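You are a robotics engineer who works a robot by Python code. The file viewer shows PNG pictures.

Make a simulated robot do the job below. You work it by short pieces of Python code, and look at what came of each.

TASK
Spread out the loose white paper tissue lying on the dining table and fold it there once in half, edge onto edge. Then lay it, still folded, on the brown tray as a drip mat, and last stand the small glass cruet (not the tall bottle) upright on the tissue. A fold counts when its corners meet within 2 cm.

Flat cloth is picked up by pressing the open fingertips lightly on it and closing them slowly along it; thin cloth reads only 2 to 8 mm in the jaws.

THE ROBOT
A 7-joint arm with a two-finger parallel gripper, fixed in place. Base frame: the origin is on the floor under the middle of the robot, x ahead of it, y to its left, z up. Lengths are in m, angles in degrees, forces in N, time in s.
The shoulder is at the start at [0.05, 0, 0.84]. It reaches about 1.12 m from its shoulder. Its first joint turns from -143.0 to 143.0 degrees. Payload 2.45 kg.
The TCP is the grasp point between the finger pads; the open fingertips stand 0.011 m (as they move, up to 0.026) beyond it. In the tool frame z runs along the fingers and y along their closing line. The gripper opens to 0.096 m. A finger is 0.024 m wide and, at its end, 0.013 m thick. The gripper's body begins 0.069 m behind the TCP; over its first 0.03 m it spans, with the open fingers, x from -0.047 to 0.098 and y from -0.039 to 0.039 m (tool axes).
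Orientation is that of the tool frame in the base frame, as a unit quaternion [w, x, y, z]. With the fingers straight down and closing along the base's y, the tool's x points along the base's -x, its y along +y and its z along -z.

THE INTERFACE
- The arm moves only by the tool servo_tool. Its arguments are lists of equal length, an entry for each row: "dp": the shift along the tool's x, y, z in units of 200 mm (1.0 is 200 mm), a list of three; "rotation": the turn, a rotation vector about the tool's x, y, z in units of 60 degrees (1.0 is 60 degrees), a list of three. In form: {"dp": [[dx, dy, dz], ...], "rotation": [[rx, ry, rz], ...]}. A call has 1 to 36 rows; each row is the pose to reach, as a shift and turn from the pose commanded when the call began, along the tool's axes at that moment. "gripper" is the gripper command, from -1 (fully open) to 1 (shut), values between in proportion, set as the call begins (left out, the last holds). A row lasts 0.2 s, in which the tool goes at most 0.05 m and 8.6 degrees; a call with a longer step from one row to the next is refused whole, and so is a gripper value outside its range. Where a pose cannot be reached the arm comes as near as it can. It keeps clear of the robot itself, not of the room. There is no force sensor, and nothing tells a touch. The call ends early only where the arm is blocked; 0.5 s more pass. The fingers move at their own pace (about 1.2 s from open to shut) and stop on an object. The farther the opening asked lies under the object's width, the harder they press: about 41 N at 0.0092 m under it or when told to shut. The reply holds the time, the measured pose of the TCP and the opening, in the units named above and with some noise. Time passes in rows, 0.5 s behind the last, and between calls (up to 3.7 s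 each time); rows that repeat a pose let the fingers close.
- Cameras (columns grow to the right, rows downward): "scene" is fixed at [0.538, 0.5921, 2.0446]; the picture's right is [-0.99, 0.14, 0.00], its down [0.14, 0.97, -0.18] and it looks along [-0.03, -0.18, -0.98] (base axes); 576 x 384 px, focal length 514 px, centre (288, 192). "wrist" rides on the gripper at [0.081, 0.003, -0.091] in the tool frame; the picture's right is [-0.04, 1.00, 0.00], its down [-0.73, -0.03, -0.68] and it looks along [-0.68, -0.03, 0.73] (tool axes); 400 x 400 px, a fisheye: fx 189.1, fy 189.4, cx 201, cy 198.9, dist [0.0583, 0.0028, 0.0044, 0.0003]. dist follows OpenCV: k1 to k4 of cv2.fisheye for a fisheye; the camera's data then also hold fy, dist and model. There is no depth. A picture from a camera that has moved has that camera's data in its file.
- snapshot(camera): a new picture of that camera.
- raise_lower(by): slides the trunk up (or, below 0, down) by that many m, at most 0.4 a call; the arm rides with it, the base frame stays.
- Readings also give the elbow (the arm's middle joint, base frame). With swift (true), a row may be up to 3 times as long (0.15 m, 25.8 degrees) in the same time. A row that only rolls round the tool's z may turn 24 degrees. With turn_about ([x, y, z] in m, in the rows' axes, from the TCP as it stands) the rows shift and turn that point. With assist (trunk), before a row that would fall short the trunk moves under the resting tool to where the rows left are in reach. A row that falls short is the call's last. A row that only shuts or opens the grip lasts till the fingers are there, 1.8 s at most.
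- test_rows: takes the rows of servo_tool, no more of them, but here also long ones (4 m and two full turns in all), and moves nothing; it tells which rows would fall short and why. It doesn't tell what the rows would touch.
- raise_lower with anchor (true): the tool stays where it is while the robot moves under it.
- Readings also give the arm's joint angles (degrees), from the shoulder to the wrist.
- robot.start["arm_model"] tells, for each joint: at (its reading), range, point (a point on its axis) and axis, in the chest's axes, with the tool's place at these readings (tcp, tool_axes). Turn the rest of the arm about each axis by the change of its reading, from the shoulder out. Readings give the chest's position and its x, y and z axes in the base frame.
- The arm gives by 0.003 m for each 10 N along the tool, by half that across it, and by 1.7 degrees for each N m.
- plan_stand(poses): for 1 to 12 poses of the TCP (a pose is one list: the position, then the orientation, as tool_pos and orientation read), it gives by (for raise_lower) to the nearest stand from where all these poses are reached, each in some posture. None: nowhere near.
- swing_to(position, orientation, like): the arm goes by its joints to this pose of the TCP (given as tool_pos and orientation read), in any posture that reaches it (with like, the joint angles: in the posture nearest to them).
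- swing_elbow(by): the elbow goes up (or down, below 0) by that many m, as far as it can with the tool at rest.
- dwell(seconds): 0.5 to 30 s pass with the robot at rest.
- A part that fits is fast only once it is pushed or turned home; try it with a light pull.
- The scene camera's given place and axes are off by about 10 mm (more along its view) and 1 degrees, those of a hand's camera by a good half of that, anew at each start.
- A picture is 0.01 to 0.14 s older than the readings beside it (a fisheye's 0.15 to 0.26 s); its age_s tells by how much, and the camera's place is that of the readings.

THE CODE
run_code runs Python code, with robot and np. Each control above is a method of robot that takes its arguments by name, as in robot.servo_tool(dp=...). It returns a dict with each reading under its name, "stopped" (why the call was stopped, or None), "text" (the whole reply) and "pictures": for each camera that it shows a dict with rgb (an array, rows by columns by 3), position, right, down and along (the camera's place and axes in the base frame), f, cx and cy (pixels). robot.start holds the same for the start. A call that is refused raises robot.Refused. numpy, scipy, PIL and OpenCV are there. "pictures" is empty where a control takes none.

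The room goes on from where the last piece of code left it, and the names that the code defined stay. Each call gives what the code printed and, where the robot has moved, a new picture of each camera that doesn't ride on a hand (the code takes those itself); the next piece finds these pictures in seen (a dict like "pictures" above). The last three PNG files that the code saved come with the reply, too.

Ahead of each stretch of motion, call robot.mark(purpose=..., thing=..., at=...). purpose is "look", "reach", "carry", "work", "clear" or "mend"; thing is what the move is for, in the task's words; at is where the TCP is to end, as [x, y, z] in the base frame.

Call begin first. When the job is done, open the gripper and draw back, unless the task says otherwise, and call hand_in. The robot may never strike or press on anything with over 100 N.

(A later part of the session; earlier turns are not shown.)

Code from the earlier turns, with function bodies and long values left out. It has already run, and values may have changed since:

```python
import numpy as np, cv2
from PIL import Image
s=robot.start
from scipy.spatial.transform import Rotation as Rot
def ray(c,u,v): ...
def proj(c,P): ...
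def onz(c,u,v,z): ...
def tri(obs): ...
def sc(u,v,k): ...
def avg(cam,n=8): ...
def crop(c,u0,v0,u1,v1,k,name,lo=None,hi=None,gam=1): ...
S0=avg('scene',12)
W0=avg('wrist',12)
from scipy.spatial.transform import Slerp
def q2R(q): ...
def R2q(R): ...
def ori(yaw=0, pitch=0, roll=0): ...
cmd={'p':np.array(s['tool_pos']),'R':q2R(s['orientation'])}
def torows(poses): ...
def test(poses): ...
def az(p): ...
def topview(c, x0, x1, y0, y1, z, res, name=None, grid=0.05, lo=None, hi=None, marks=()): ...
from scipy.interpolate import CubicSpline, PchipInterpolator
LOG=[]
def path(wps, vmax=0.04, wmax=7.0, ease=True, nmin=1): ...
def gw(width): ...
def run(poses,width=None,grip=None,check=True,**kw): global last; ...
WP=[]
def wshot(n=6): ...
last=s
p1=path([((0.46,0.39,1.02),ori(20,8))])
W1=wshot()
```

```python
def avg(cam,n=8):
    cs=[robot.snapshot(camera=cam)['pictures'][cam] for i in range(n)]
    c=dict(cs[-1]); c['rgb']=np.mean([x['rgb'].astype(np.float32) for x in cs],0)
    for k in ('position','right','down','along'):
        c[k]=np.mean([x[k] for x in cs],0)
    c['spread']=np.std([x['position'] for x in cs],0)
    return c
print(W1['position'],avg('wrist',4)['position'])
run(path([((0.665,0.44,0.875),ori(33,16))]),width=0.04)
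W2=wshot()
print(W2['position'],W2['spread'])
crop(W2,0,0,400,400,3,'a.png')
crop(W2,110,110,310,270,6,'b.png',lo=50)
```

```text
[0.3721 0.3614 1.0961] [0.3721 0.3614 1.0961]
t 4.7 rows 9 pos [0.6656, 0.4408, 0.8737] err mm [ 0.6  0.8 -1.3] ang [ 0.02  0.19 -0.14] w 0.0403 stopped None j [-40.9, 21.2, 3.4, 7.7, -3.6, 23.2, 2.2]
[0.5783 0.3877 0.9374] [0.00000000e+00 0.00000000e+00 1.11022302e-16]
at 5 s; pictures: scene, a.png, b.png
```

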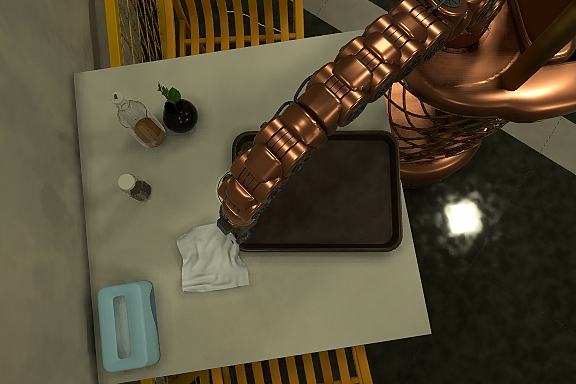

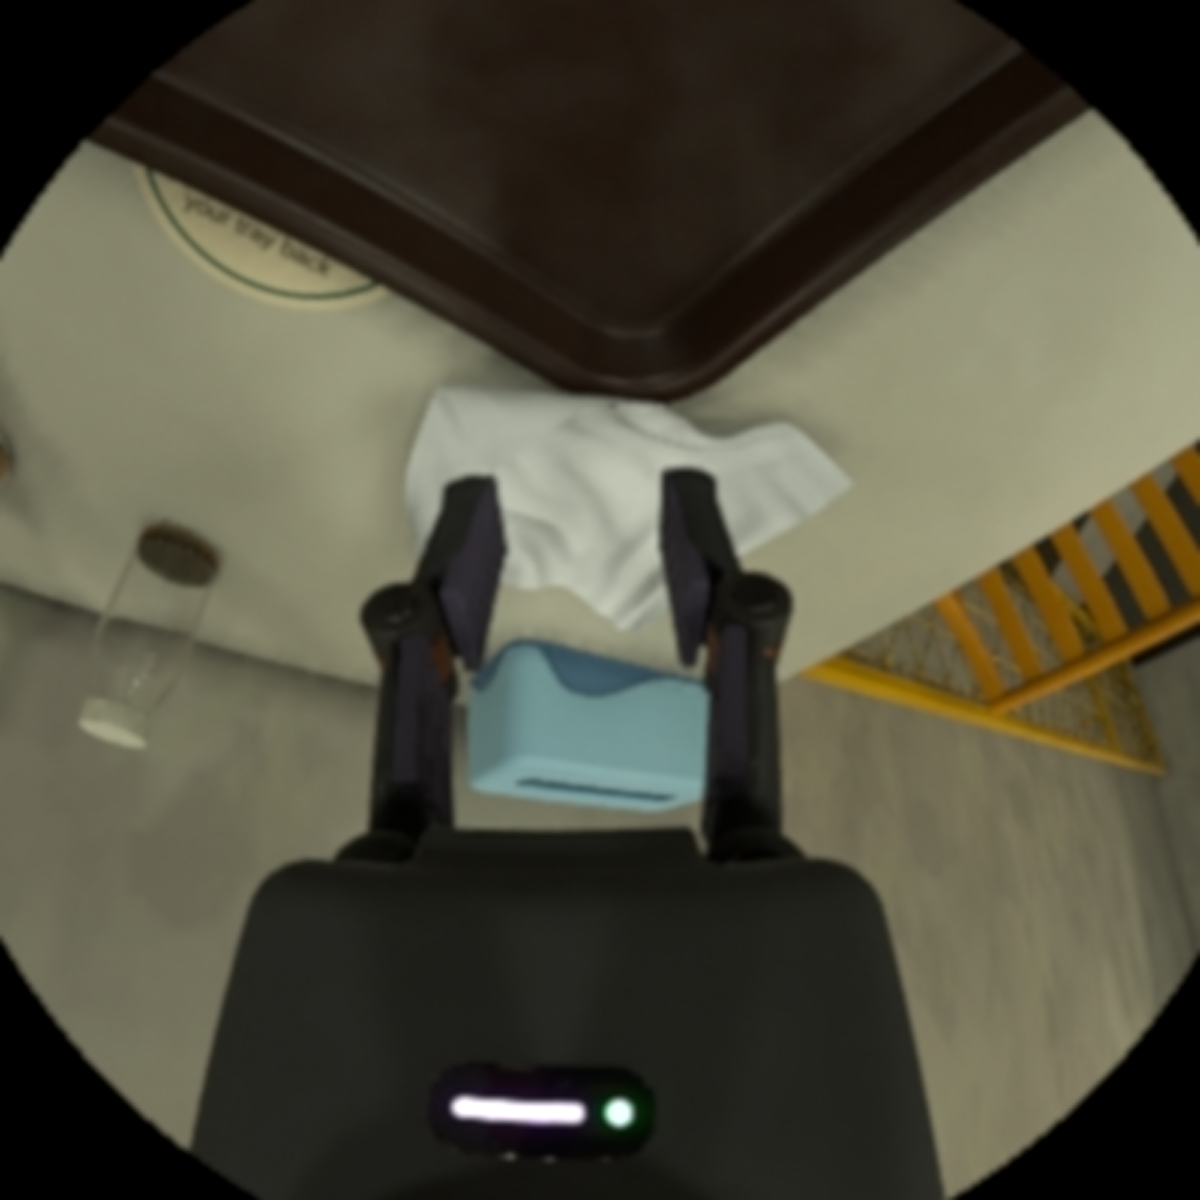

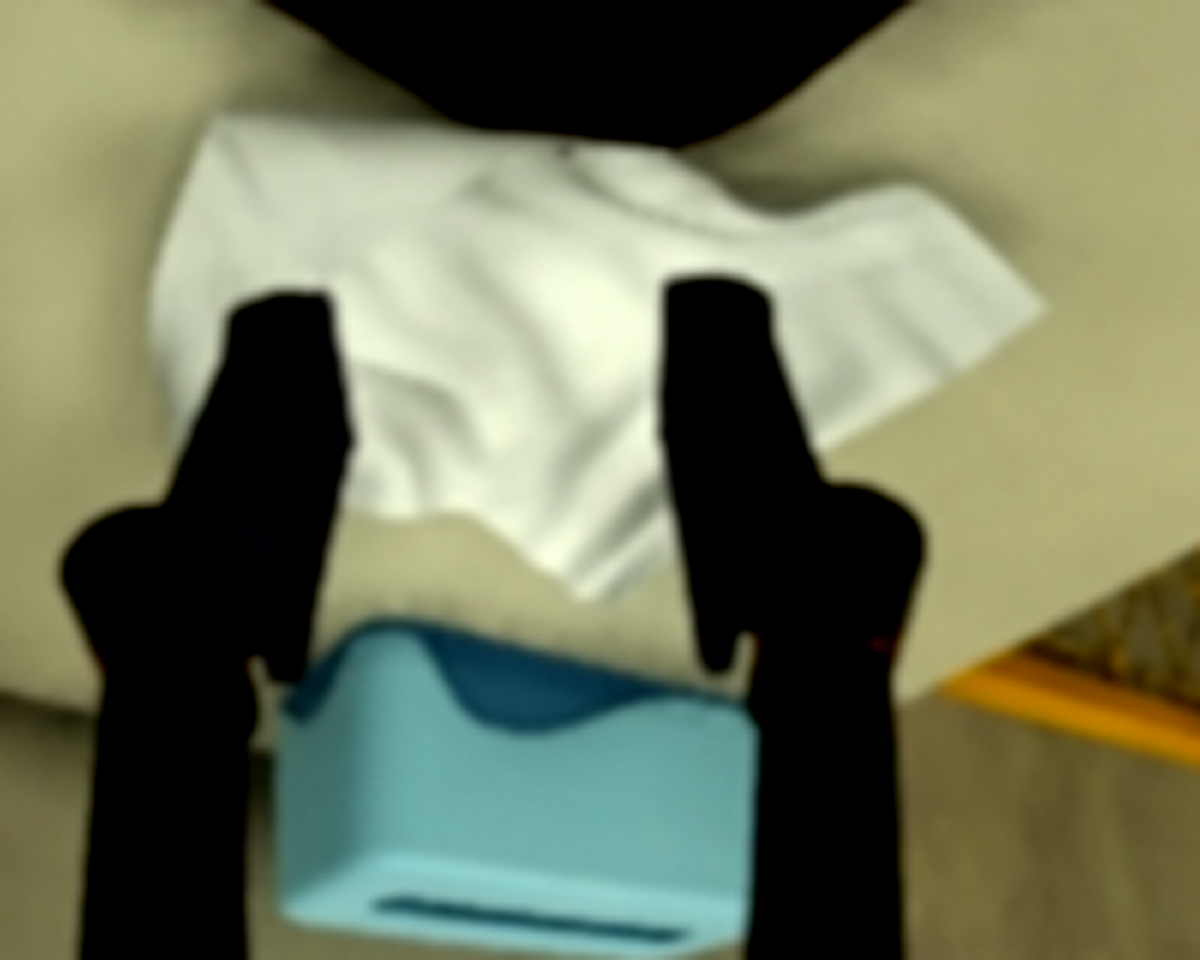

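```python
from scipy.optimize import least_squares
from scipy.ndimage import map_coordinates, gaussian_filter
def fixS(c,d):
    c=dict(c); Rr=Rot.from_rotvec(d[3:6]); c['position']=np.array(c['position'])+d[:3]
    for k in('right','down','along'): c[k]=Rr.apply(c[k])
    return c
def fixW(c,d):
    c=dict(c); Rr=Rot.from_rotvec(c['R'].apply(d[3:6])); c['position']=np.array(c['position'])+c['R'].apply(d[:3])
    for k in('right','down','along'): c[k]=Rr.apply(c[k])
    return c
# point observations (full-res px)
def P_(u,v,k,o=(0,0)): a=sc(u,v,k); return (a[0]+o[0],a[1]+o[1])
PT={
 'c1':{'S':P_(1110,87,3),0:P_(153,217,2)},
 'c2':{'S':P_(1294,1000,3),0:P_(655,201,2)},
 'c3':{'S':P_(222,219,3),0:P_(272,503,2)},
 'A':{'S':P_(925,821,11,(165,210)),0:P_(856,212,16,(205,190)),2:P_(1048,305,6,(110,110))},
 'B':{'S':P_(200,903,11,(165,210)),0:P_(730,612,16,(205,190)),1:P_(643,661,3),2:P_(588,603,6,(110,110))},
 'D1':{'S':P_(595,138,11,(165,210)),2:P_(215,115,6,(110,110))},
 'cap':{'S':P_(210,815,8,(100,80)),0:P_(513,700,8,(130,170)),2:P_(113,733,3)},
 'vase':{'S':P_(643,287,8,(100,80)),0:P_(195,451,8,(130,170)),1:P_(205,560,3)},
 'bcap':{'S':P_(132,138,8,(100,80)),1:P_(164,850,3)},
}
names=list(PT)
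RAW={'S':S0,0:W0,1:W1,2:W2}
def cams(x): return {k:(fixS(c,x[:6]) if k=='S' else fixW(c,x[6:12])) for k,c in RAW.items()}
p0=[tri([(RAW[k],*uv) for k,uv in PT[n].items()])[0] for n in names]
def res0(x):
    C=cams(x); r=[x[:3]/[.01,.01,.02],x[3:6]/np.radians(1),x[6:9]/.006,x[9:12]/np.radians(.6)]
    for i,n in enumerate(names):
        for k,uv in PT[n].items(): r.append((proj(C[k],x[12+3*i:15+3*i])[0]-uv)/0.7)
    z=x[12:].reshape(-1,3)[:,2]
    r.append([(z[0]-z[1])/.001,(z[0]-z[2])/.001])
    return np.concatenate(r)
sol=least_squares(res0,np.r_[np.zeros(12),np.ravel(p0)],loss='soft_l1')
x=sol.x; print((x[:3]*1000).round(1),np.degrees(x[3:6]).round(2),(x[6:9]*1000).round(1),np.degrees(x[9:12]).round(2))
C=cams(x)
for i,n in enumerate(names):
    print(n,x[12+3*i:15+3*i].round(4),{k:(proj(C[k],x[12+3*i:15+3*i])[0]-uv).round(1).tolist() for k,uv in PT[n].items()})
X0=x.copy()
```

```text
[  6.8  -0.2 -10.9] [-0.33 -1.03 -0.99] [ 5.5  3.1 -1.8] [-0.33 -0.07 -0.35]
c1 [ 0.2437 -0.0536  0.751 ] {'S': [0.3, 0.2], 0: [-0.2, 0.4]}
c2 [0.2451 0.7483 0.751 ] {'S': [0.1, 0.0], 0: [-0.1, 0.1]}
c3 [ 1.0475 -0.0601  0.7511] {'S': [-0.1, -0.0], 0: [0.1, -0.8]}
A [0.6589 0.5658 0.7809] {'S': [0.5, -0.0], 0: [0.6, 0.2], 2: [-0.3, 0.0]}
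B [0.8216 0.5559 0.7778] {'S': [-0.7, -0.9], 0: [-0.0, -0.1], 1: [0.3, 0.8], 2: [0.6, -0.4]}
D1 [0.7139 0.403  0.7658] {'S': [-0.0, -0.0], 2: [0.0, -0.0]}
cap [0.8997 0.2904 0.8755] {'S': [-0.0, -0.3], 0: [0.0, -0.2], 2: [0.2, 0.1]}
vase [0.7722 0.1217 0.792 ] {'S': [-0.1, 0.3], 0: [0.5, 0.1], 1: [-0.7, -0.2]}
bcap [0.8566 0.1486 1.0251] {'S': [-0.1, 0.6], 1: [-0.9, -0.0]}
at 5 s; pictures: none, as the robot has not moved
```

```python
def gray(c): return np.array(c['rgb'],np.float32).mean(2)
# geometry params g: zt, x0,x1,y0,y1,ang | sticker cx,cy,r | tray cx,cy,ang,hx,hy,rc,zr
def table_pts(g,side,t):
    zt,x0,x1,y0,y1,a=g[:6]
    if side==0: P=np.stack([np.full_like(t,x0),y0+(y1-y0)*t],1)
    if side==1: P=np.stack([np.full_like(t,x1),y0+(y1-y0)*t],1)
    if side==2: P=np.stack([x0+(x1-x0)*t,np.full_like(t,y0)],1)
    if side==3: P=np.stack([x0+(x1-x0)*t,np.full_like(t,y1)],1)
    c0=np.array([.645,.345]); Rm=np.array([[np.cos(a),-np.sin(a)],[np.sin(a),np.cos(a)]])
    P=(P-c0)@Rm.T+c0
    return np.c_[P,np.full(len(t),zt)]
def stick_pts(g,t): return np.stack([g[6]+g[8]*np.cos(t),g[7]+g[8]*np.sin(t),np.full_like(t,g[0]+0.0005)],1)
def tray_pts(g,t):
    cx,cy,a,hx,hy,rc,zr=g[9:16]; out=[]
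    for u in t:
        k=int(np.floor(u))%8; f=u-np.floor(u); q=k//2
        sg=[(1,1),(-1,1),(-1,-1),(1,-1)]
        cen=lambda q:np.array([sg[q%4][0]*(hx-rc),sg[q%4][1]*(hy-rc)])
        n=np.array([np.cos(q*np.pi/2),np.sin(q*np.pi/2)])
        if k%2==0: p=cen(q-1)*(1-f)+cen(q)*f+rc*n
        else: th=(q+f)*np.pi/2; p=cen(q)+rc*np.array([np.cos(th),np.sin(th)])
        out.append([cx+np.cos(a)*p[0]-np.sin(a)*p[1],cy+np.sin(a)*p[0]+np.cos(a)*p[1],zr])
    return np.array(out)
C=cams(X0)
tc=[onz(C['S'],u,v,0.775) for u,v in [(231.5,190),(401,190),(315,130),(315,251)]]
print(np.round(tc,3))
sp=[onz(C['S'],*P_(u,v,6,(100,160)),0.751) for u,v in [(790,62),(703,180),(788,298)]]; print(np.round(sp,4))
A_=np.c_[2*np.array(sp)[:,:2],np.ones(3)];b_=(np.array(sp)[:,:2]**2).sum(1);q=np.linalg.solve(A_,b_);print(q[:2],np.sqrt(q[2]+q[0]**2+q[1]**2))
cen=np.array([(tc[0][0]+tc[1][0])/2,(tc[2][1]+tc[3][1])/2])
g0=np.array([0.751,0.245,1.047,-0.056,0.746,-0.005,q[0],q[1],np.sqrt(q[2]+q[0]**2+q[1]**2),cen[0],cen[1],np.radians(-9),np.linalg.norm(tc[0]-tc[1])/2,np.linalg.norm(tc[2]-tc[3])/2,0.035,0.775])
curves={'t0':(lambda g,t:table_pts(g,0,t),np.linspace(.03,.97,30)),'t2':(lambda g,t:table_pts(g,2,t),np.linspace(.03,.97,30)),'t3':(lambda g,t:table_pts(g,3,t),np.linspace(.03,.97,30)),'t1':(lambda g,t:table_pts(g,1,t),np.linspace(.03,.97,30)),
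 'st':(stick_pts,np.linspace(-1.3,1.0,16)),'tr':(tray_pts,np.concatenate([np.r_[k+np.linspace(.05,.95,14),k+1+np.linspace(.15,.85,4)] for k in (0,2,4,6)]))}
def overlay(c,g,name,k=3,extra=None):
    im=cv2.resize(np.array(c['rgb'],np.float32),None,fx=k,fy=k,interpolation=cv2.INTER_CUBIC); im=np.clip(im*1.3,0,255).astype(np.uint8).copy()
    for n,(f,t) in curves.items():
        for u,v in proj(c,f(g,t)): cv2.circle(im,(int((u+.5)*k),int((v+.5)*k)),2,(255,0,0),-1)
    if extra is not None:
        for u,v in extra: cv2.circle(im,(int((u+.5)*k),int((v+.5)*k)),2,(0,255,0),-1)
    Image.fromarray(im).save(name)
overlay(C['S'],g0,'a.png',2);overlay(C[1],g0,'b.png',2);overlay(C[2],g0,'c.png',2)
```

```text
[[0.67  0.329 0.775]
 [0.253 0.397 0.775]
 [0.438 0.209 0.775]
 [0.489 0.512 0.775]]
[[0.666  0.2724 0.751 ]
 [0.7096 0.3174 0.751 ]
 [0.6808 0.3734 0.751 ]]
[0.65633508 0.32537826] 0.05387314407937454
at 5 s; pictures: a.png, b.png, c.png
```

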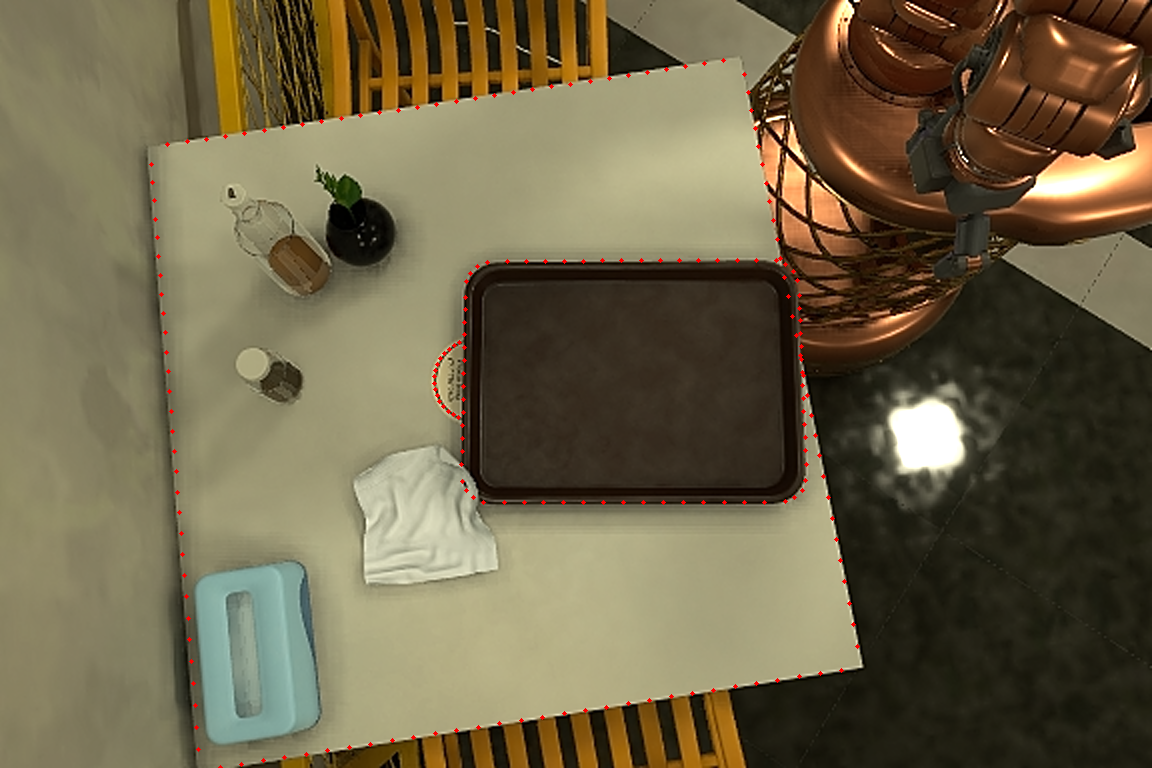

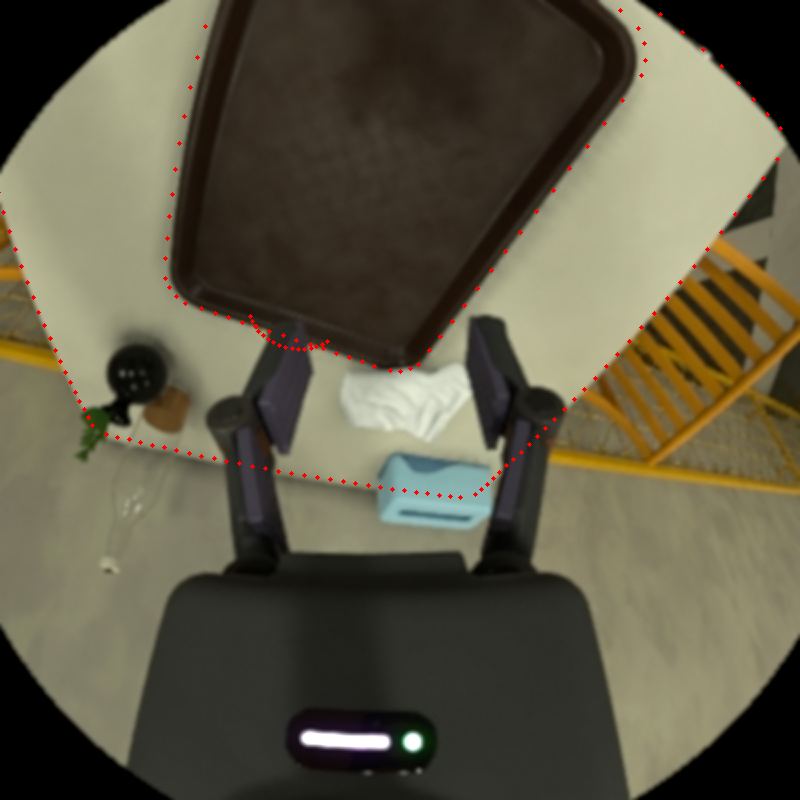

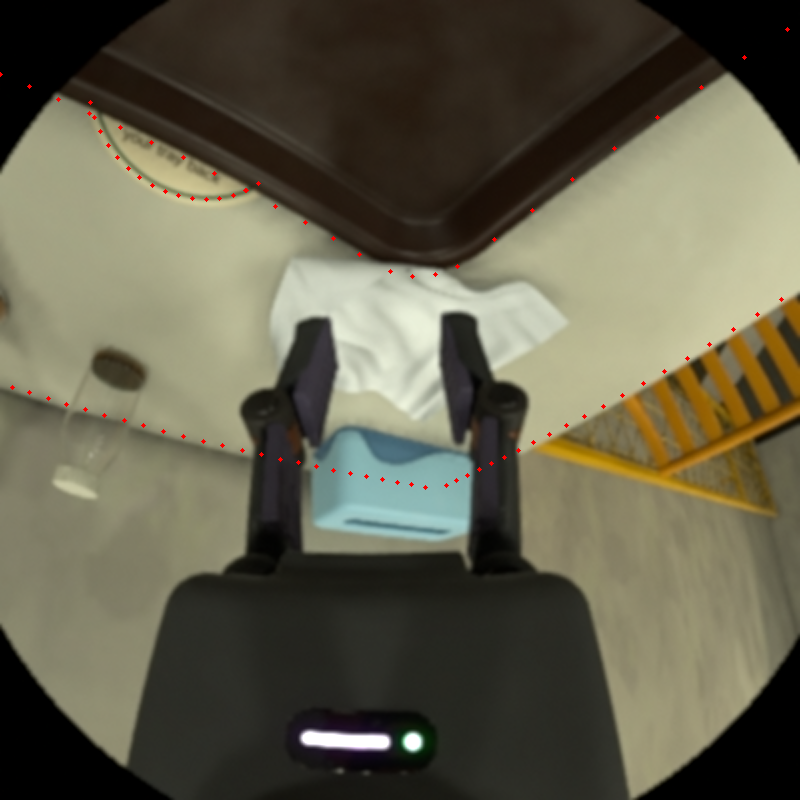

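```python
def edge_obs(c,f,g,t,mode,rng=5,thr=4):
    G=gaussian_filter(gray(c),0.6); uv=proj(c,f(g,t)); uv2=proj(c,f(g,t+1e-3)); out=[]
    for ti,a,b in zip(t,uv,uv2):
        if not(6<a[0]<G.shape[1]-7 and 6<a[1]<G.shape[0]-7): continue
        if c.get('model')=='fisheye':
            if np.hypot(a[0]-201,a[1]-199)>212 or a[1]>268: continue
            hw=45+c['w']*800
            if a[1]>150 and abs(a[0]-195)<hw+8: continue
        d=(b-a)/np.linalg.norm(b-a); n=np.array([-d[1],d[0]]); ss=np.arange(-rng,rng+.01,0.1)
        pr=np.mean([map_coordinates(G,[a[1]+ss*n[1]+o*d[1],a[0]+ss*n[0]+o*d[0]],order=3,mode='nearest') for o in(-1,0,1)],0)
        if mode=='edge': sg=np.abs(np.gradient(pr,ss))
        else: sg=np.gradient(np.gradient(pr,ss),ss)
        i=np.argmax(sg)
        if 3<i<len(ss)-4 and sg[i]>thr: out.append((ti,a+ss[i]*n,n))
    return out
def cams2(x):
    out={}
    for j,(k,c) in enumerate(RAW.items()):
        out[k]=fixS(c,x[:6]) if k=='S' else fixW(c,x[6:12]+x[28+6*(j-1):34+6*(j-1)])
    return out
def fit(x,rng):
    C=cams2(x); g=x[12:28]; OB=[]
    for k,c in C.items():
        for n,(f,t) in curves.items():
            if n=='t1' and k!='S': thr=2.5
            else: thr=4
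            o=edge_obs(c,f,g,t,'line' if n=='st' else 'edge',rng=(rng if n!='st' else 2),thr=thr)
            if o: OB.append((k,n,np.array([a[0] for a in o]),np.array([a[1] for a in o]),np.array([a[2] for a in o])))
    nw=len(RAW)-1; ip=28+6*nw
    def res(x,det=False):
        C=cams2(x); g=x[12:28]
        r=[x[:3]/[.01,.01,.02],x[3:6]/np.radians(1),x[6:9]/.005,x[9:12]/np.radians(.6),(x[28:ip].reshape(-1,6)/np.r_[[.0006]*3,[np.radians(.15)]*3]).ravel()]
        for k,n,t,uv,nn in OB:
            e=((proj(C[k],curves[n][0](g,t))-uv)*nn).sum(1); r.append(e/(0.4 if n!='tr' else 0.7))
            if det: print(k,n,len(e),np.median(e).round(2),np.median(abs(e)).round(2))
        for i,n in enumerate(names):
            if n in('c1','c2','c3'): r.append(x[ip+3*i:ip+3+3*i]-X0[12+3*i:15+3*i]); continue
            for k,uv in PT[n].items(): r.append((proj(C[k],x[ip+3*i:ip+3+3*i])[0]-uv)/0.7)
        return np.concatenate(r)
    so=least_squares(res,x,loss='cauchy',x_scale=0.001,max_nfev=30)
    return so,res
g0[15]=0.768
x=np.r_[X0[:12],g0,np.zeros(18),X0[12:]]
for rng in (7,4,3):
    so,res=fit(x,rng); x=so.x
res(x,True)
print((x[:3]*1000).round(1),np.degrees(x[3:6]).round(2),(x[6:9]*1000).round(1),np.degrees(x[9:12]).round(2))
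print(x[12:28].round(4)); print((x[28:46].reshape(-1,6)*np.r_[[1000]*3,[57.3]*3]).round(2))
for i,n in enumerate(names): print(n,x[46+3*i:49+3*i].round(4))
cov=np.linalg.inv(so.jac.T@so.jac); print('sd',np.sqrt(np.diag(cov))[:13].round(4))
XC=x.copy()
```

```text
S t0 28 -0.1 0.1
S t2 30 -0.0 0.1
S t3 25 -0.0 0.1
S t1 30 -0.0 0.1
S st 16 -0.01 0.04
S tr 70 -0.17 0.21
0 t0 29 0.11 0.31
0 t2 6 0.03 0.08
0 t3 7 0.09 0.28
0 tr 31 0.45 0.6
1 t2 15 -0.01 0.09
1 t3 14 0.05 0.1
1 t1 7 0.1 0.2
1 tr 26 0.12 0.13
2 t3 11 0.03 0.06
2 t1 10 -0.0 0.1
2 st 14 -0.0 0.06
2 tr 19 0.0 0.09
[  7.3   3.1 -14. ] [-0.49 -0.96 -0.87] [ 3.9  0.4 -0.7] [-0.57  0.42 -0.43]
[ 0.752   0.244   1.0488 -0.057   0.7471 -0.0014  0.6547  0.327   0.0533
  0.4638  0.3613 -0.1533  0.2099  0.1535  0.0434  0.7717]
[[-7.92  0.1  -0.   -0.02 -0.05  0.01]
 [ 0.13 -0.23 -3.8  -0.06  0.01  0.05]
 [-0.05  0.11  0.09  0.06  0.06 -0.25]]
c1 [ 0.2437 -0.0536  0.751 ]
c2 [0.2451 0.7483 0.751 ]
c3 [ 1.0475 -0.0601  0.7511]
A [0.6594 0.5653 0.7783]
B [0.8187 0.553  0.7771]
D1 [0.7131 0.402  0.7662]
cap [0.8994 0.2918 0.8728]
vase [0.7719 0.1218 0.7899]
bcap [0.8567 0.1489 1.0225]
sd [0.0065 0.0053 0.007  0.0021 0.0022 0.0094 0.009  0.0043 0.0048 0.0026
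 0.0025 0.0096 0.0064]
at 5 s; pictures: none, as the robot has not moved
```

```python
def fit(x,rng):
    C=cams2(x); g=x[12:28]; OB=[]
    for k,c in C.items():
        for n,(f,t) in curves.items():
            thr=2.5 if (n=='t1' and k!='S') else 4
            o=edge_obs(c,f,g,t,'line' if n=='st' else 'edge',rng=(rng if n!='st' else 2),thr=thr)
            if o: OB.append((k,n,np.array([a[0] for a in o]),np.array([a[1] for a in o]),np.array([a[2] for a in o])))
    nw=len(RAW)-1; ip=28+6*nw
    rob=lambda e:np.sign(e)*np.sqrt(np.log1p(e**2))
    def res(x,det=False):
        C=cams2(x); g=x[12:28]
        r=[x[:3]/[.01,.01,.02],x[3:6]/np.radians(1),x[6:9]/.005,x[9:12]/np.radians(.6),(x[28:ip].reshape(-1,6)/np.r_[[.0006]*3,[np.radians(.15)]*3]).ravel()]
        for k,n,t,uv,nn in OB:
            e=((proj(C[k],curves[n][0](g,t))-uv)*nn).sum(1); r.append(rob(e/(0.4 if n!='tr' else 0.7))*(1 if n!='tr' else 0.5))
            if det: print(k,n,len(e),np.median(e).round(2),np.median(abs(e)).round(2))
        for i,n in enumerate(names):
            if n in('c1','c2','c3'): r.append(x[ip+3*i:ip+3+3*i]-X0[12+3*i:15+3*i]); continue
            for k,uv in PT[n].items(): r.append((proj(C[k],x[ip+3*i:ip+3+3*i])[0]-uv)/0.7)
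        return np.concatenate(r)
    so=least_squares(res,x,x_scale=0.001,max_nfev=30)
    return so,res
x[28:46]=0
for rng in (4,3):
    so,res=fit(x,rng); x=so.x
res(x,True)
print((x[:3]*1000).round(1),np.degrees(x[3:6]).round(2),(x[6:9]*1000).round(1),np.degrees(x[9:12]).round(2))
print(x[12:28].round(4)); print((x[28:46].reshape(-1,6)*np.r_[[1000]*3,[57.3]*3]).round(2))
for i,n in enumerate(names): print(n,x[46+3*i:49+3*i].round(4))
cov=np.linalg.inv(so.jac.T@so.jac); print('sd',np.sqrt(np.diag(cov))[:13].round(4))
XC=x.copy(); C=cams2(x)
ims=[]
for k,e in ((0,0.011),(1,0.022),(2,0.025)):
    c=C[k]; im=cv2.resize(np.array(c['rgb'],np.float32)[140:235,95:295],None,fx=6,fy=6,interpolation=cv2.INTER_CUBIC); im=(np.clip(im/160,0,1)**0.6*255).astype(np.uint8).copy()
    for sy in(-1,1):
        for sx in(-1,1):
            for th in (0,0.013):
                u,v=proj(c,c['tcp']+c['R'].apply([sx*.012,sy*(c['w']/2+th),e]))[0]
                cv2.circle(im,(int((u-95+.5)*6),int((v-140+.5)*6)),3,(255,0,0),-1)
    ims.append(im)
Image.fromarray(np.vstack(ims)).save('a.png')
```

```text
S t0 28 -0.08 0.1
S t2 30 0.01 0.09
S t3 25 -0.0 0.1
S t1 30 -0.01 0.11
S st 16 0.0 0.07
S tr 70 -0.28 0.29
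0 t0 29 0.09 0.29
0 t2 6 -0.02 0.05
0 t3 7 0.09 0.29
0 tr 29 0.33 0.38
1 t2 15 0.09 0.11
1 t3 13 -0.12 0.12
1 t1 7 -0.15 0.25
1 tr 26 0.07 0.44
2 t3 11 0.11 0.11
2 t1 10 -0.1 0.24
2 st 14 0.0 0.02
2 tr 19 0.07 0.14
[ 2.5  6.3 -5.1] [-0.43 -0.96 -1.02] [ 5.3  6.9 -4.5] [-0.42  0.41 -0.23]
[ 0.7523  0.2366  1.0465 -0.0566  0.7524 -0.0039  0.6495  0.3295  0.0539
  0.458   0.3653 -0.1563  0.2108  0.1542  0.0447  0.7728]
[[-0.37  0.07  0.26 -0.01 -0.15 -0.02]
 [ 0.28 -0.08 -1.17 -0.08 -0.05  0.19]
 [ 0.17  0.11  0.84  0.07  0.22 -0.18]]
c1 [ 0.2437 -0.0536  0.751 ]
c2 [0.2451 0.7483 0.751 ]
c3 [ 1.0475 -0.0601  0.7511]
A [0.655  0.5693 0.7796]
B [0.8183 0.5592 0.7754]
D1 [0.7091 0.4052 0.7663]
cap [0.8958 0.2935 0.8747]
vase [0.7672 0.1239 0.7918]
bcap [0.8529 0.1502 1.0245]
sd [0.0038 0.0041 0.0052 0.0019 0.002  0.0051 0.0042 0.0035 0.0045 0.002
 0.0023 0.005  0.0051]
at 5 s; pictures: a.png
```

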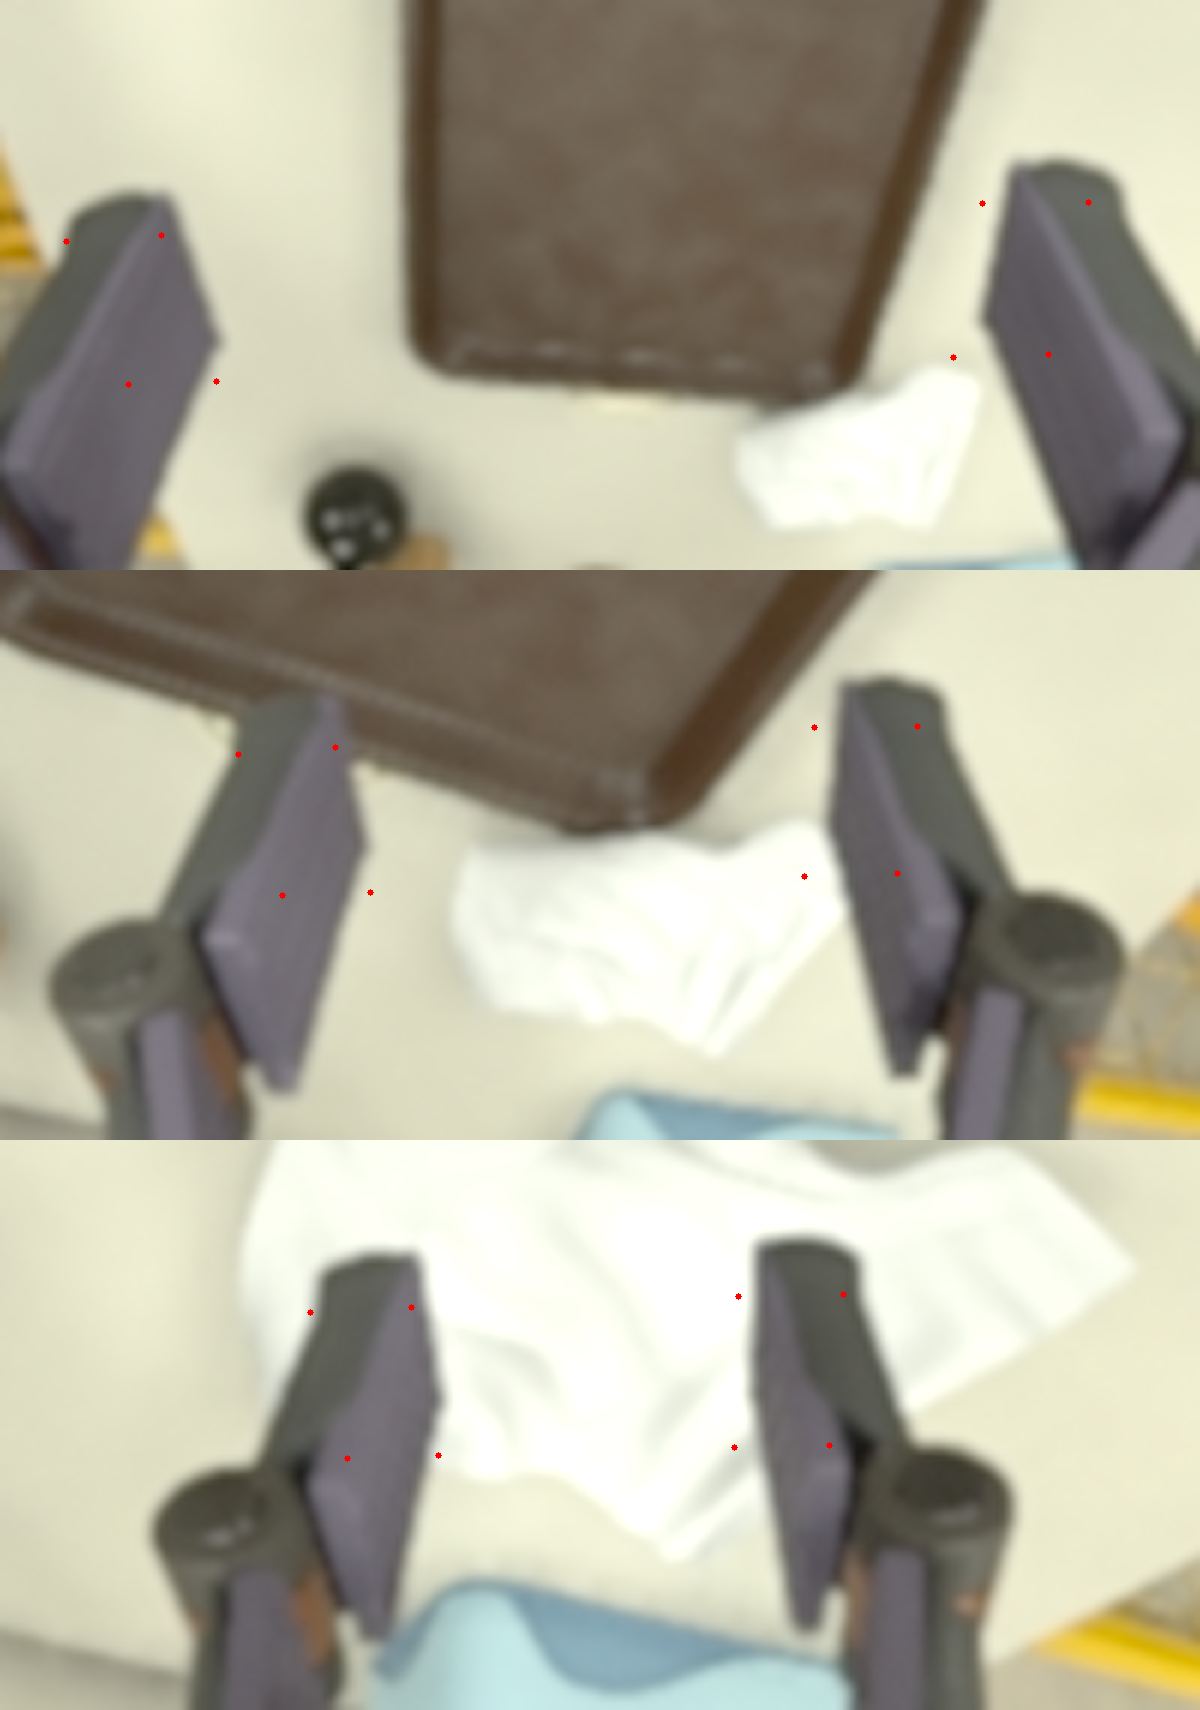

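```python
FO={0:[(168,192),(222,343),(1013,161),(981,322)],1:[(337,125),(369,280),(840,112),(828,265)],2:[(417,111),(442,262),(756,101),(750,255)]}
def resF(y,det=False):
    x=y[:-4]; e={0:0.011,1:y[-4],2:y[-3]}; hx=y[-2]; dw=y[-1]; r=[res(x),[(hx-0.0115)/0.0007,dw/0.0007,(y[-3]-0.025)/0.0015]]
    for k in FO:
        c=fixW(RAW[k],x[6:12])
        P=[[sx*hx,sy*(c['w']/2+dw),e[k]] for sy in(-1,1) for sx in(1,-1)]
        d=proj(c,c['tcp']+c['R'].apply(P))-np.array([P_(u,v,6,(95,140)) for u,v in FO[k]])
        if det: print(k,d.round(1).tolist())
        r.append(d.ravel()/0.6)
    return np.concatenate(r)
so=least_squares(resF,np.r_[x,0.022,0.025,0.0115,0],x_scale=0.001,max_nfev=40)
y=so.x; resF(y,True); x=y[:-4]; print('ext',y[-4:])
print((x[:3]*1000).round(1),np.degrees(x[3:6]).round(2),(x[6:9]*1000).round(1),np.degrees(x[9:12]).round(2))
print(x[12:28].round(4)); print((x[28:46].reshape(-1,6)*np.r_[[1000]*3,[57.3]*3]).round(2))
for i,n in enumerate(names): print(n,x[46+3*i:49+3*i].round(4))
cov=np.linalg.inv(so.jac.T@so.jac); print('sd',np.sqrt(np.diag(cov))[:13].round(4))
XC=x.copy(); C=cams2(x); G=x[12:28].copy()
crop(W2,125,115,245,175,10,'a.png',lo=90)
topview(C['S'],0.62,0.86,0.37,0.61,0.768,0.00024,'b.png',grid=0.02,lo=60)
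topview(C[2],0.62,0.86,0.37,0.61,0.768,0.00024,'c.png',grid=0.02,lo=60)
```

```text
0 [[-0.6, -0.1], [-0.8, 0.1], [-0.4, -0.0], [-0.5, -0.4]]
1 [[0.1, 0.7], [0.3, -0.2], [-0.5, -0.1], [-0.7, 0.1]]
2 [[0.5, -0.0], [0.7, 0.3], [1.0, -0.3], [0.9, -0.0]]
ext [0.02338561 0.02538671 0.0118779  0.00064272]
[ 6.8  5.8 -4.7] [-0.4  -0.97 -0.71] [-0.4  4.3 -5.6] [-0.46  0.36 -0.5 ]
[ 0.7551  0.2432  1.0516 -0.0548  0.7526  0.0014  0.6554  0.3306  0.0538
  0.464   0.3652 -0.1508  0.2104  0.154   0.0447  0.7757]
[[-0.45  0.11  0.18 -0.03 -0.19 -0.04]
 [ 0.27 -0.07 -1.2  -0.09 -0.04  0.19]
 [ 0.31  0.12  0.93  0.04  0.28 -0.17]]
c1 [ 0.2437 -0.0536  0.751 ]
c2 [0.2451 0.7483 0.751 ]
c3 [ 1.0475 -0.0601  0.7511]
A [0.6596 0.5698 0.7825]
B [0.8227 0.5606 0.7783]
D1 [0.7144 0.4064 0.7693]
cap [0.9013 0.2958 0.8774]
vase [0.7739 0.1258 0.7945]
bcap [0.8592 0.1525 1.0268]
sd [0.0028 0.0025 0.0026 0.0019 0.002  0.0032 0.0008 0.0004 0.001  0.0019
 0.0022 0.0029 0.0013]
at 5 s; pictures: a.png, b.png, c.png
```

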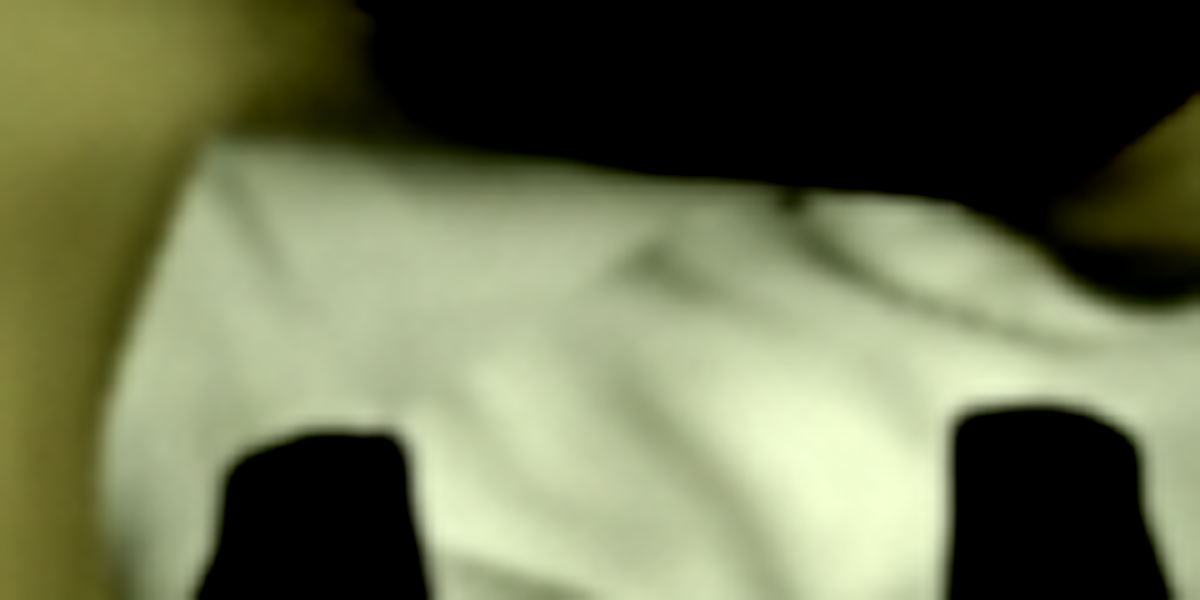

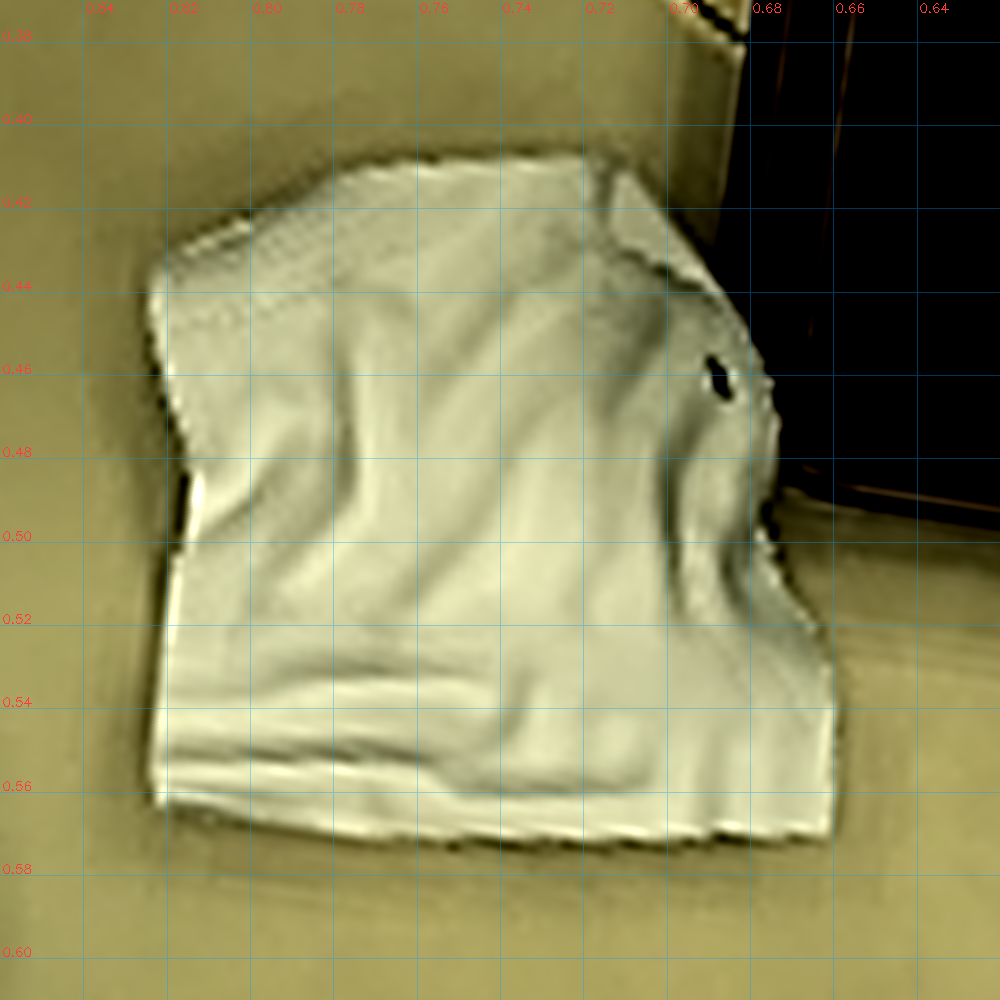

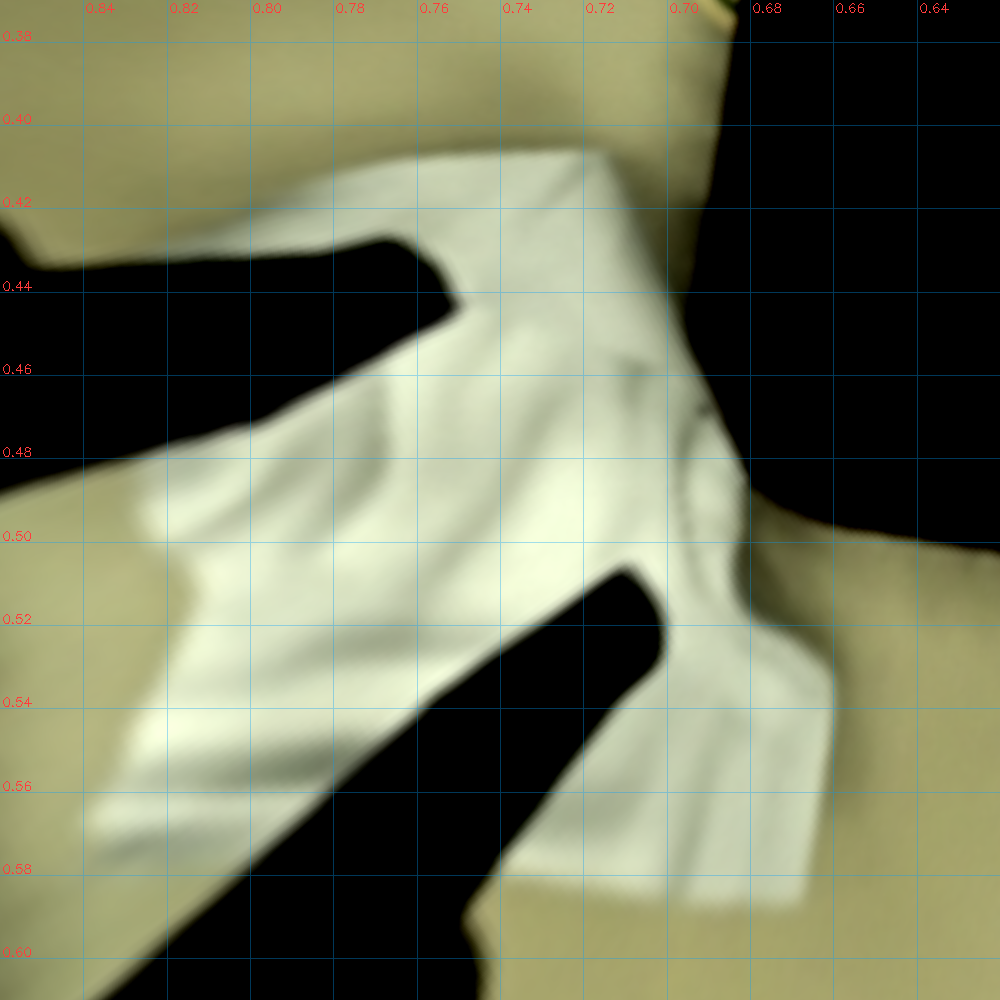

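```python
def epi(cA,uv,cB,zs=(0.755,0.765,0.775,0.785,0.795)):
    return proj(cB,[onz(cA,*uv,z) for z in zs])
def show(c,box,k,name,pts=(),lo=90,hi=None,sharp=0):
    u0,v0,u1,v1=box; im=np.array(c['rgb'],np.float32)
    if sharp: im=im+sharp*(im-cv2.GaussianBlur(im,(0,0),2.0))
    im=cv2.resize(im[v0:v1,u0:u1],None,fx=k,fy=k,interpolation=cv2.INTER_CUBIC); hi=np.percentile(im,99.9) if hi is None else hi
    im=(np.clip((im-lo)/(hi-lo),0,1)*255).astype(np.uint8).copy()
    for j,g in enumerate(pts):
        for i,(u,v) in enumerate(np.atleast_2d(g)):
            cv2.circle(im,(int((u-u0+.5)*k),int((v-v0+.5)*k)),3,[(255,0,0),(0,0,255),(255,0,255),(0,200,200)][j%4],-1)
    if name: Image.fromarray(im).save(name)
    return im
fl=[P_(612,232,11,(165,210)),P_(700,262,11,(165,210)),P_(612,150,11,(165,210)),P_(742,352,11,(165,210))]
show(avg('wrist',24),(130,115,240,180),11,'a.png',[epi(C['S'],f,C[2]) for f in fl],lo=110,sharp=1.5)
show(W1,(160,170,245,228),12,'b.png',[epi(C['S'],f,C[1]) for f in fl],lo=110,sharp=1.5)
show(S0,(205,215,250,262),20,'c.png',[fl],lo=70)
```

```text
at 5 s; pictures: a.png, b.png, c.png
```

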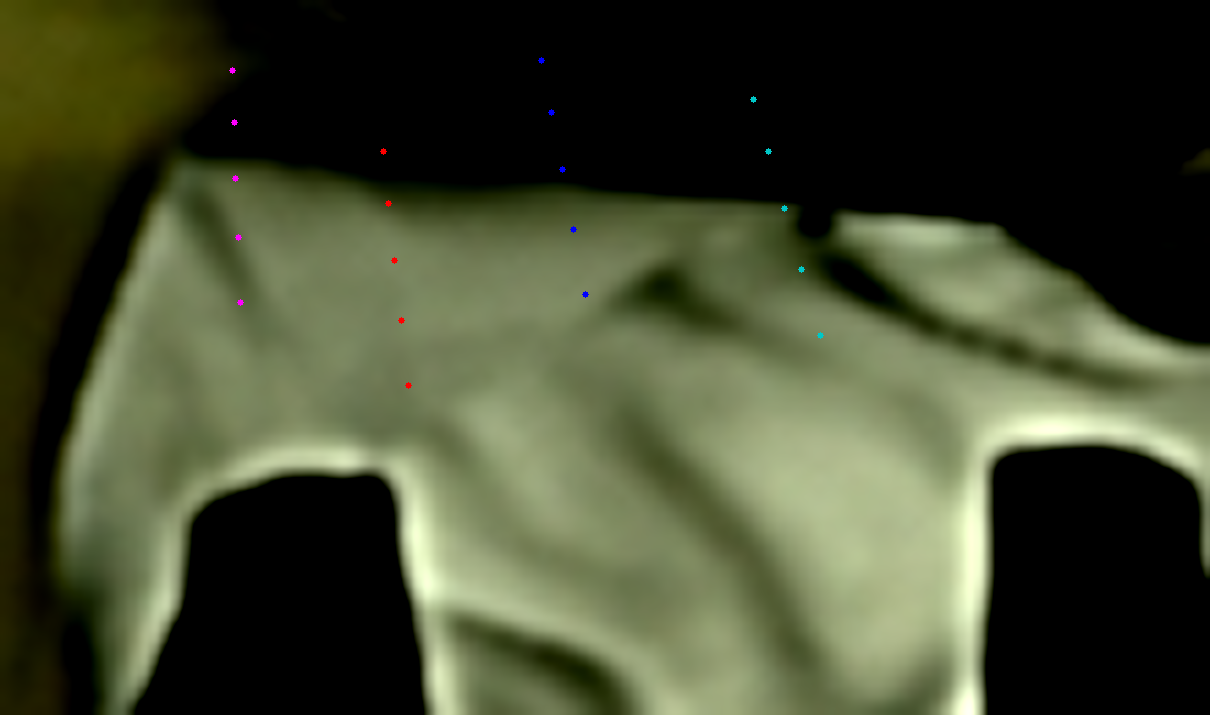

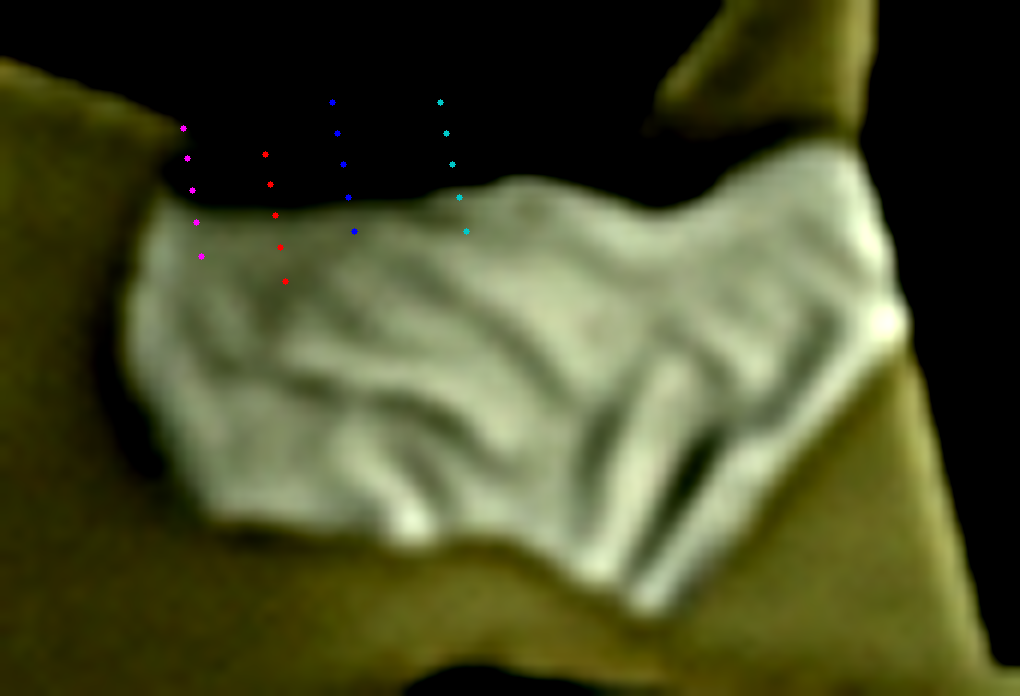

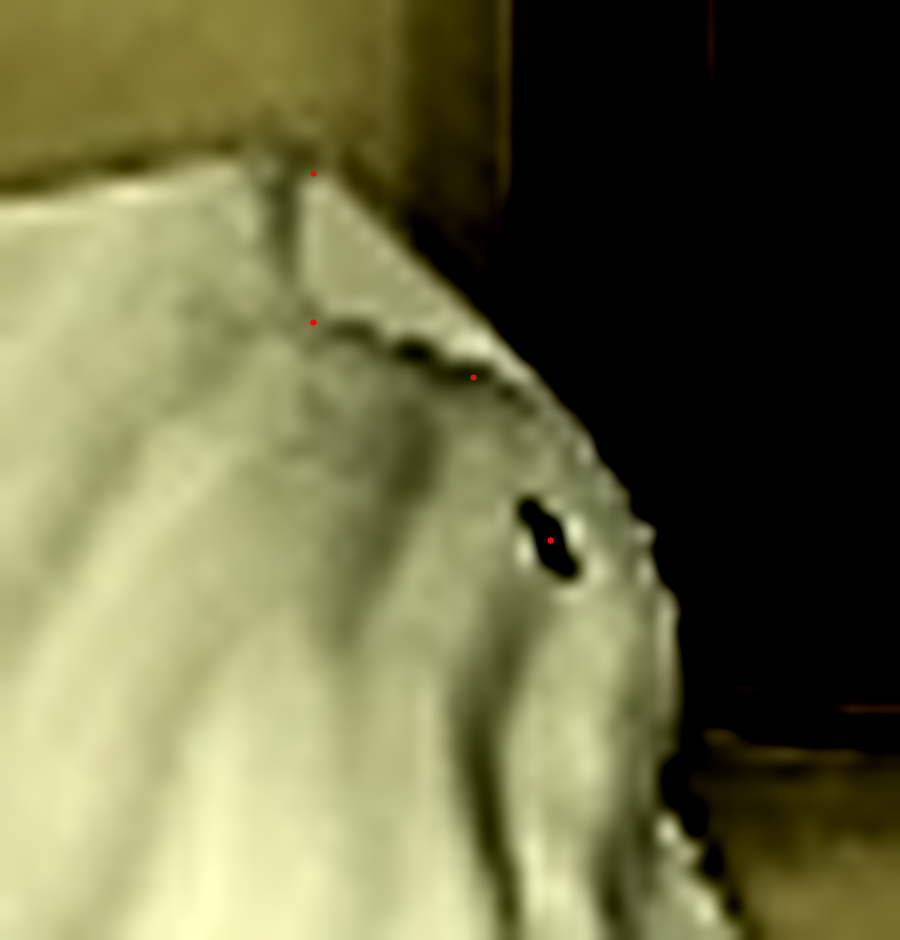

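```python
ZT=0.7535
def ext(w): return float(np.interp(w,[0,0.02,0.04,0.06,0.08,0.096],[0.0255,0.026,0.0254,0.0232,0.018,0.011]))
def tcp_for(tip,R,w=0.03):
    # TCP so that the middle of the fingertip ends is over tip[:2] and their lowest corner is at tip[2]
    cs=np.array([R.apply([sx*.012,sy*(w/2+t),ext(w)]) for sx in(-1,1) for sy in(-1,1) for t in (0,0.008)])
    m=R.apply([0,0,ext(w)])
    return np.array([tip[0]-m[0],tip[1]-m[1],tip[2]-cs[:,2].min()])
for pit in (18,22,25,28,32):
    for yaw in (31,20):
        R=ori(yaw,pit); p=tcp_for([0.757,0.421,ZT],R,0.045)
        print(pit,yaw,p.round(3),test([(p+[-0.01,-0.005,0.04],R),(p,R),(p+[-0.02,-0.02,0.1],R)])['text'])
```

```text
18 31 [0.75  0.417 0.781] every row is in reach
18 20 [0.75  0.418 0.781] every row is in reach
22 31 [0.749 0.416 0.781] every row is in reach
22 20 [0.748 0.418 0.781] every row is in reach
25 31 [0.748 0.416 0.781] every row is in reach
25 20 [0.747 0.417 0.781] every row is in reach
28 31 [0.747 0.415 0.781] every row is in reach
28 20 [0.746 0.417 0.781] every row is in reach
32 31 [0.746 0.414 0.781] every row is in reach
32 20 [0.745 0.416 0.781] every row is in reach
at 5 s; pictures: scene
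```

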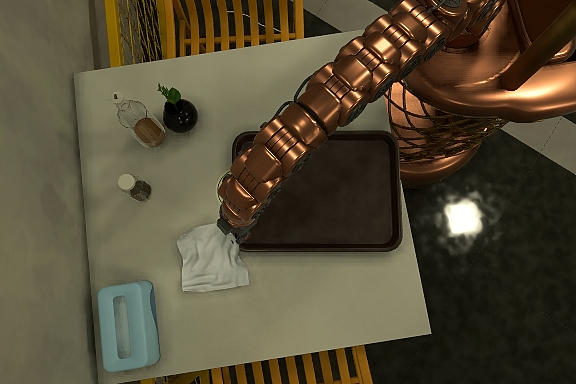

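```python
Rg=ori(16,21); pg=tcp_for([0.755,0.421,ZT],Rg,0.046)
pp=path([(pg+[-0.018,0.002,0.055],Rg),(pg+[0,0,0.02],Rg)],vmax=0.03)
print(test(pp+[(pg-[0,0,0.004],Rg)])['text'])
robot.mark(purpose='reach',thing='white paper tissue',at=pg.tolist())
run(pp+[pp[-1]],width=0.046)
def wshot(n=6):
    c=avg('wrist',n); c['tcp']=np.array(last['tool_pos']); c['R']=q2R(last['orientation']); c['w']=last['width']; WP.append(c); return fixW(c,XC[6:12])
def sshot(n=6): return fixS(avg('scene',n),XC[:6])
W3=wshot(); crop(W3,0,0,400,400,3,'a.png')
topview(W3,0.66,0.86,0.34,0.54,0.765,0.0002,'b.png',grid=0.02,lo=60)
```

```text
every row is in reach
t 6.4 rows 6 pos [0.7458, 0.4204, 0.7986] err mm [-0.7  1.8 -2.3] ang [ 0.06  0.18 -0.08] w 0.0459 stopped None j [-43.5, 26.7, 7.0, 2.7, -7.5, 22.8, 14.8]
at 6 s; pictures: scene, a.png, b.png
```

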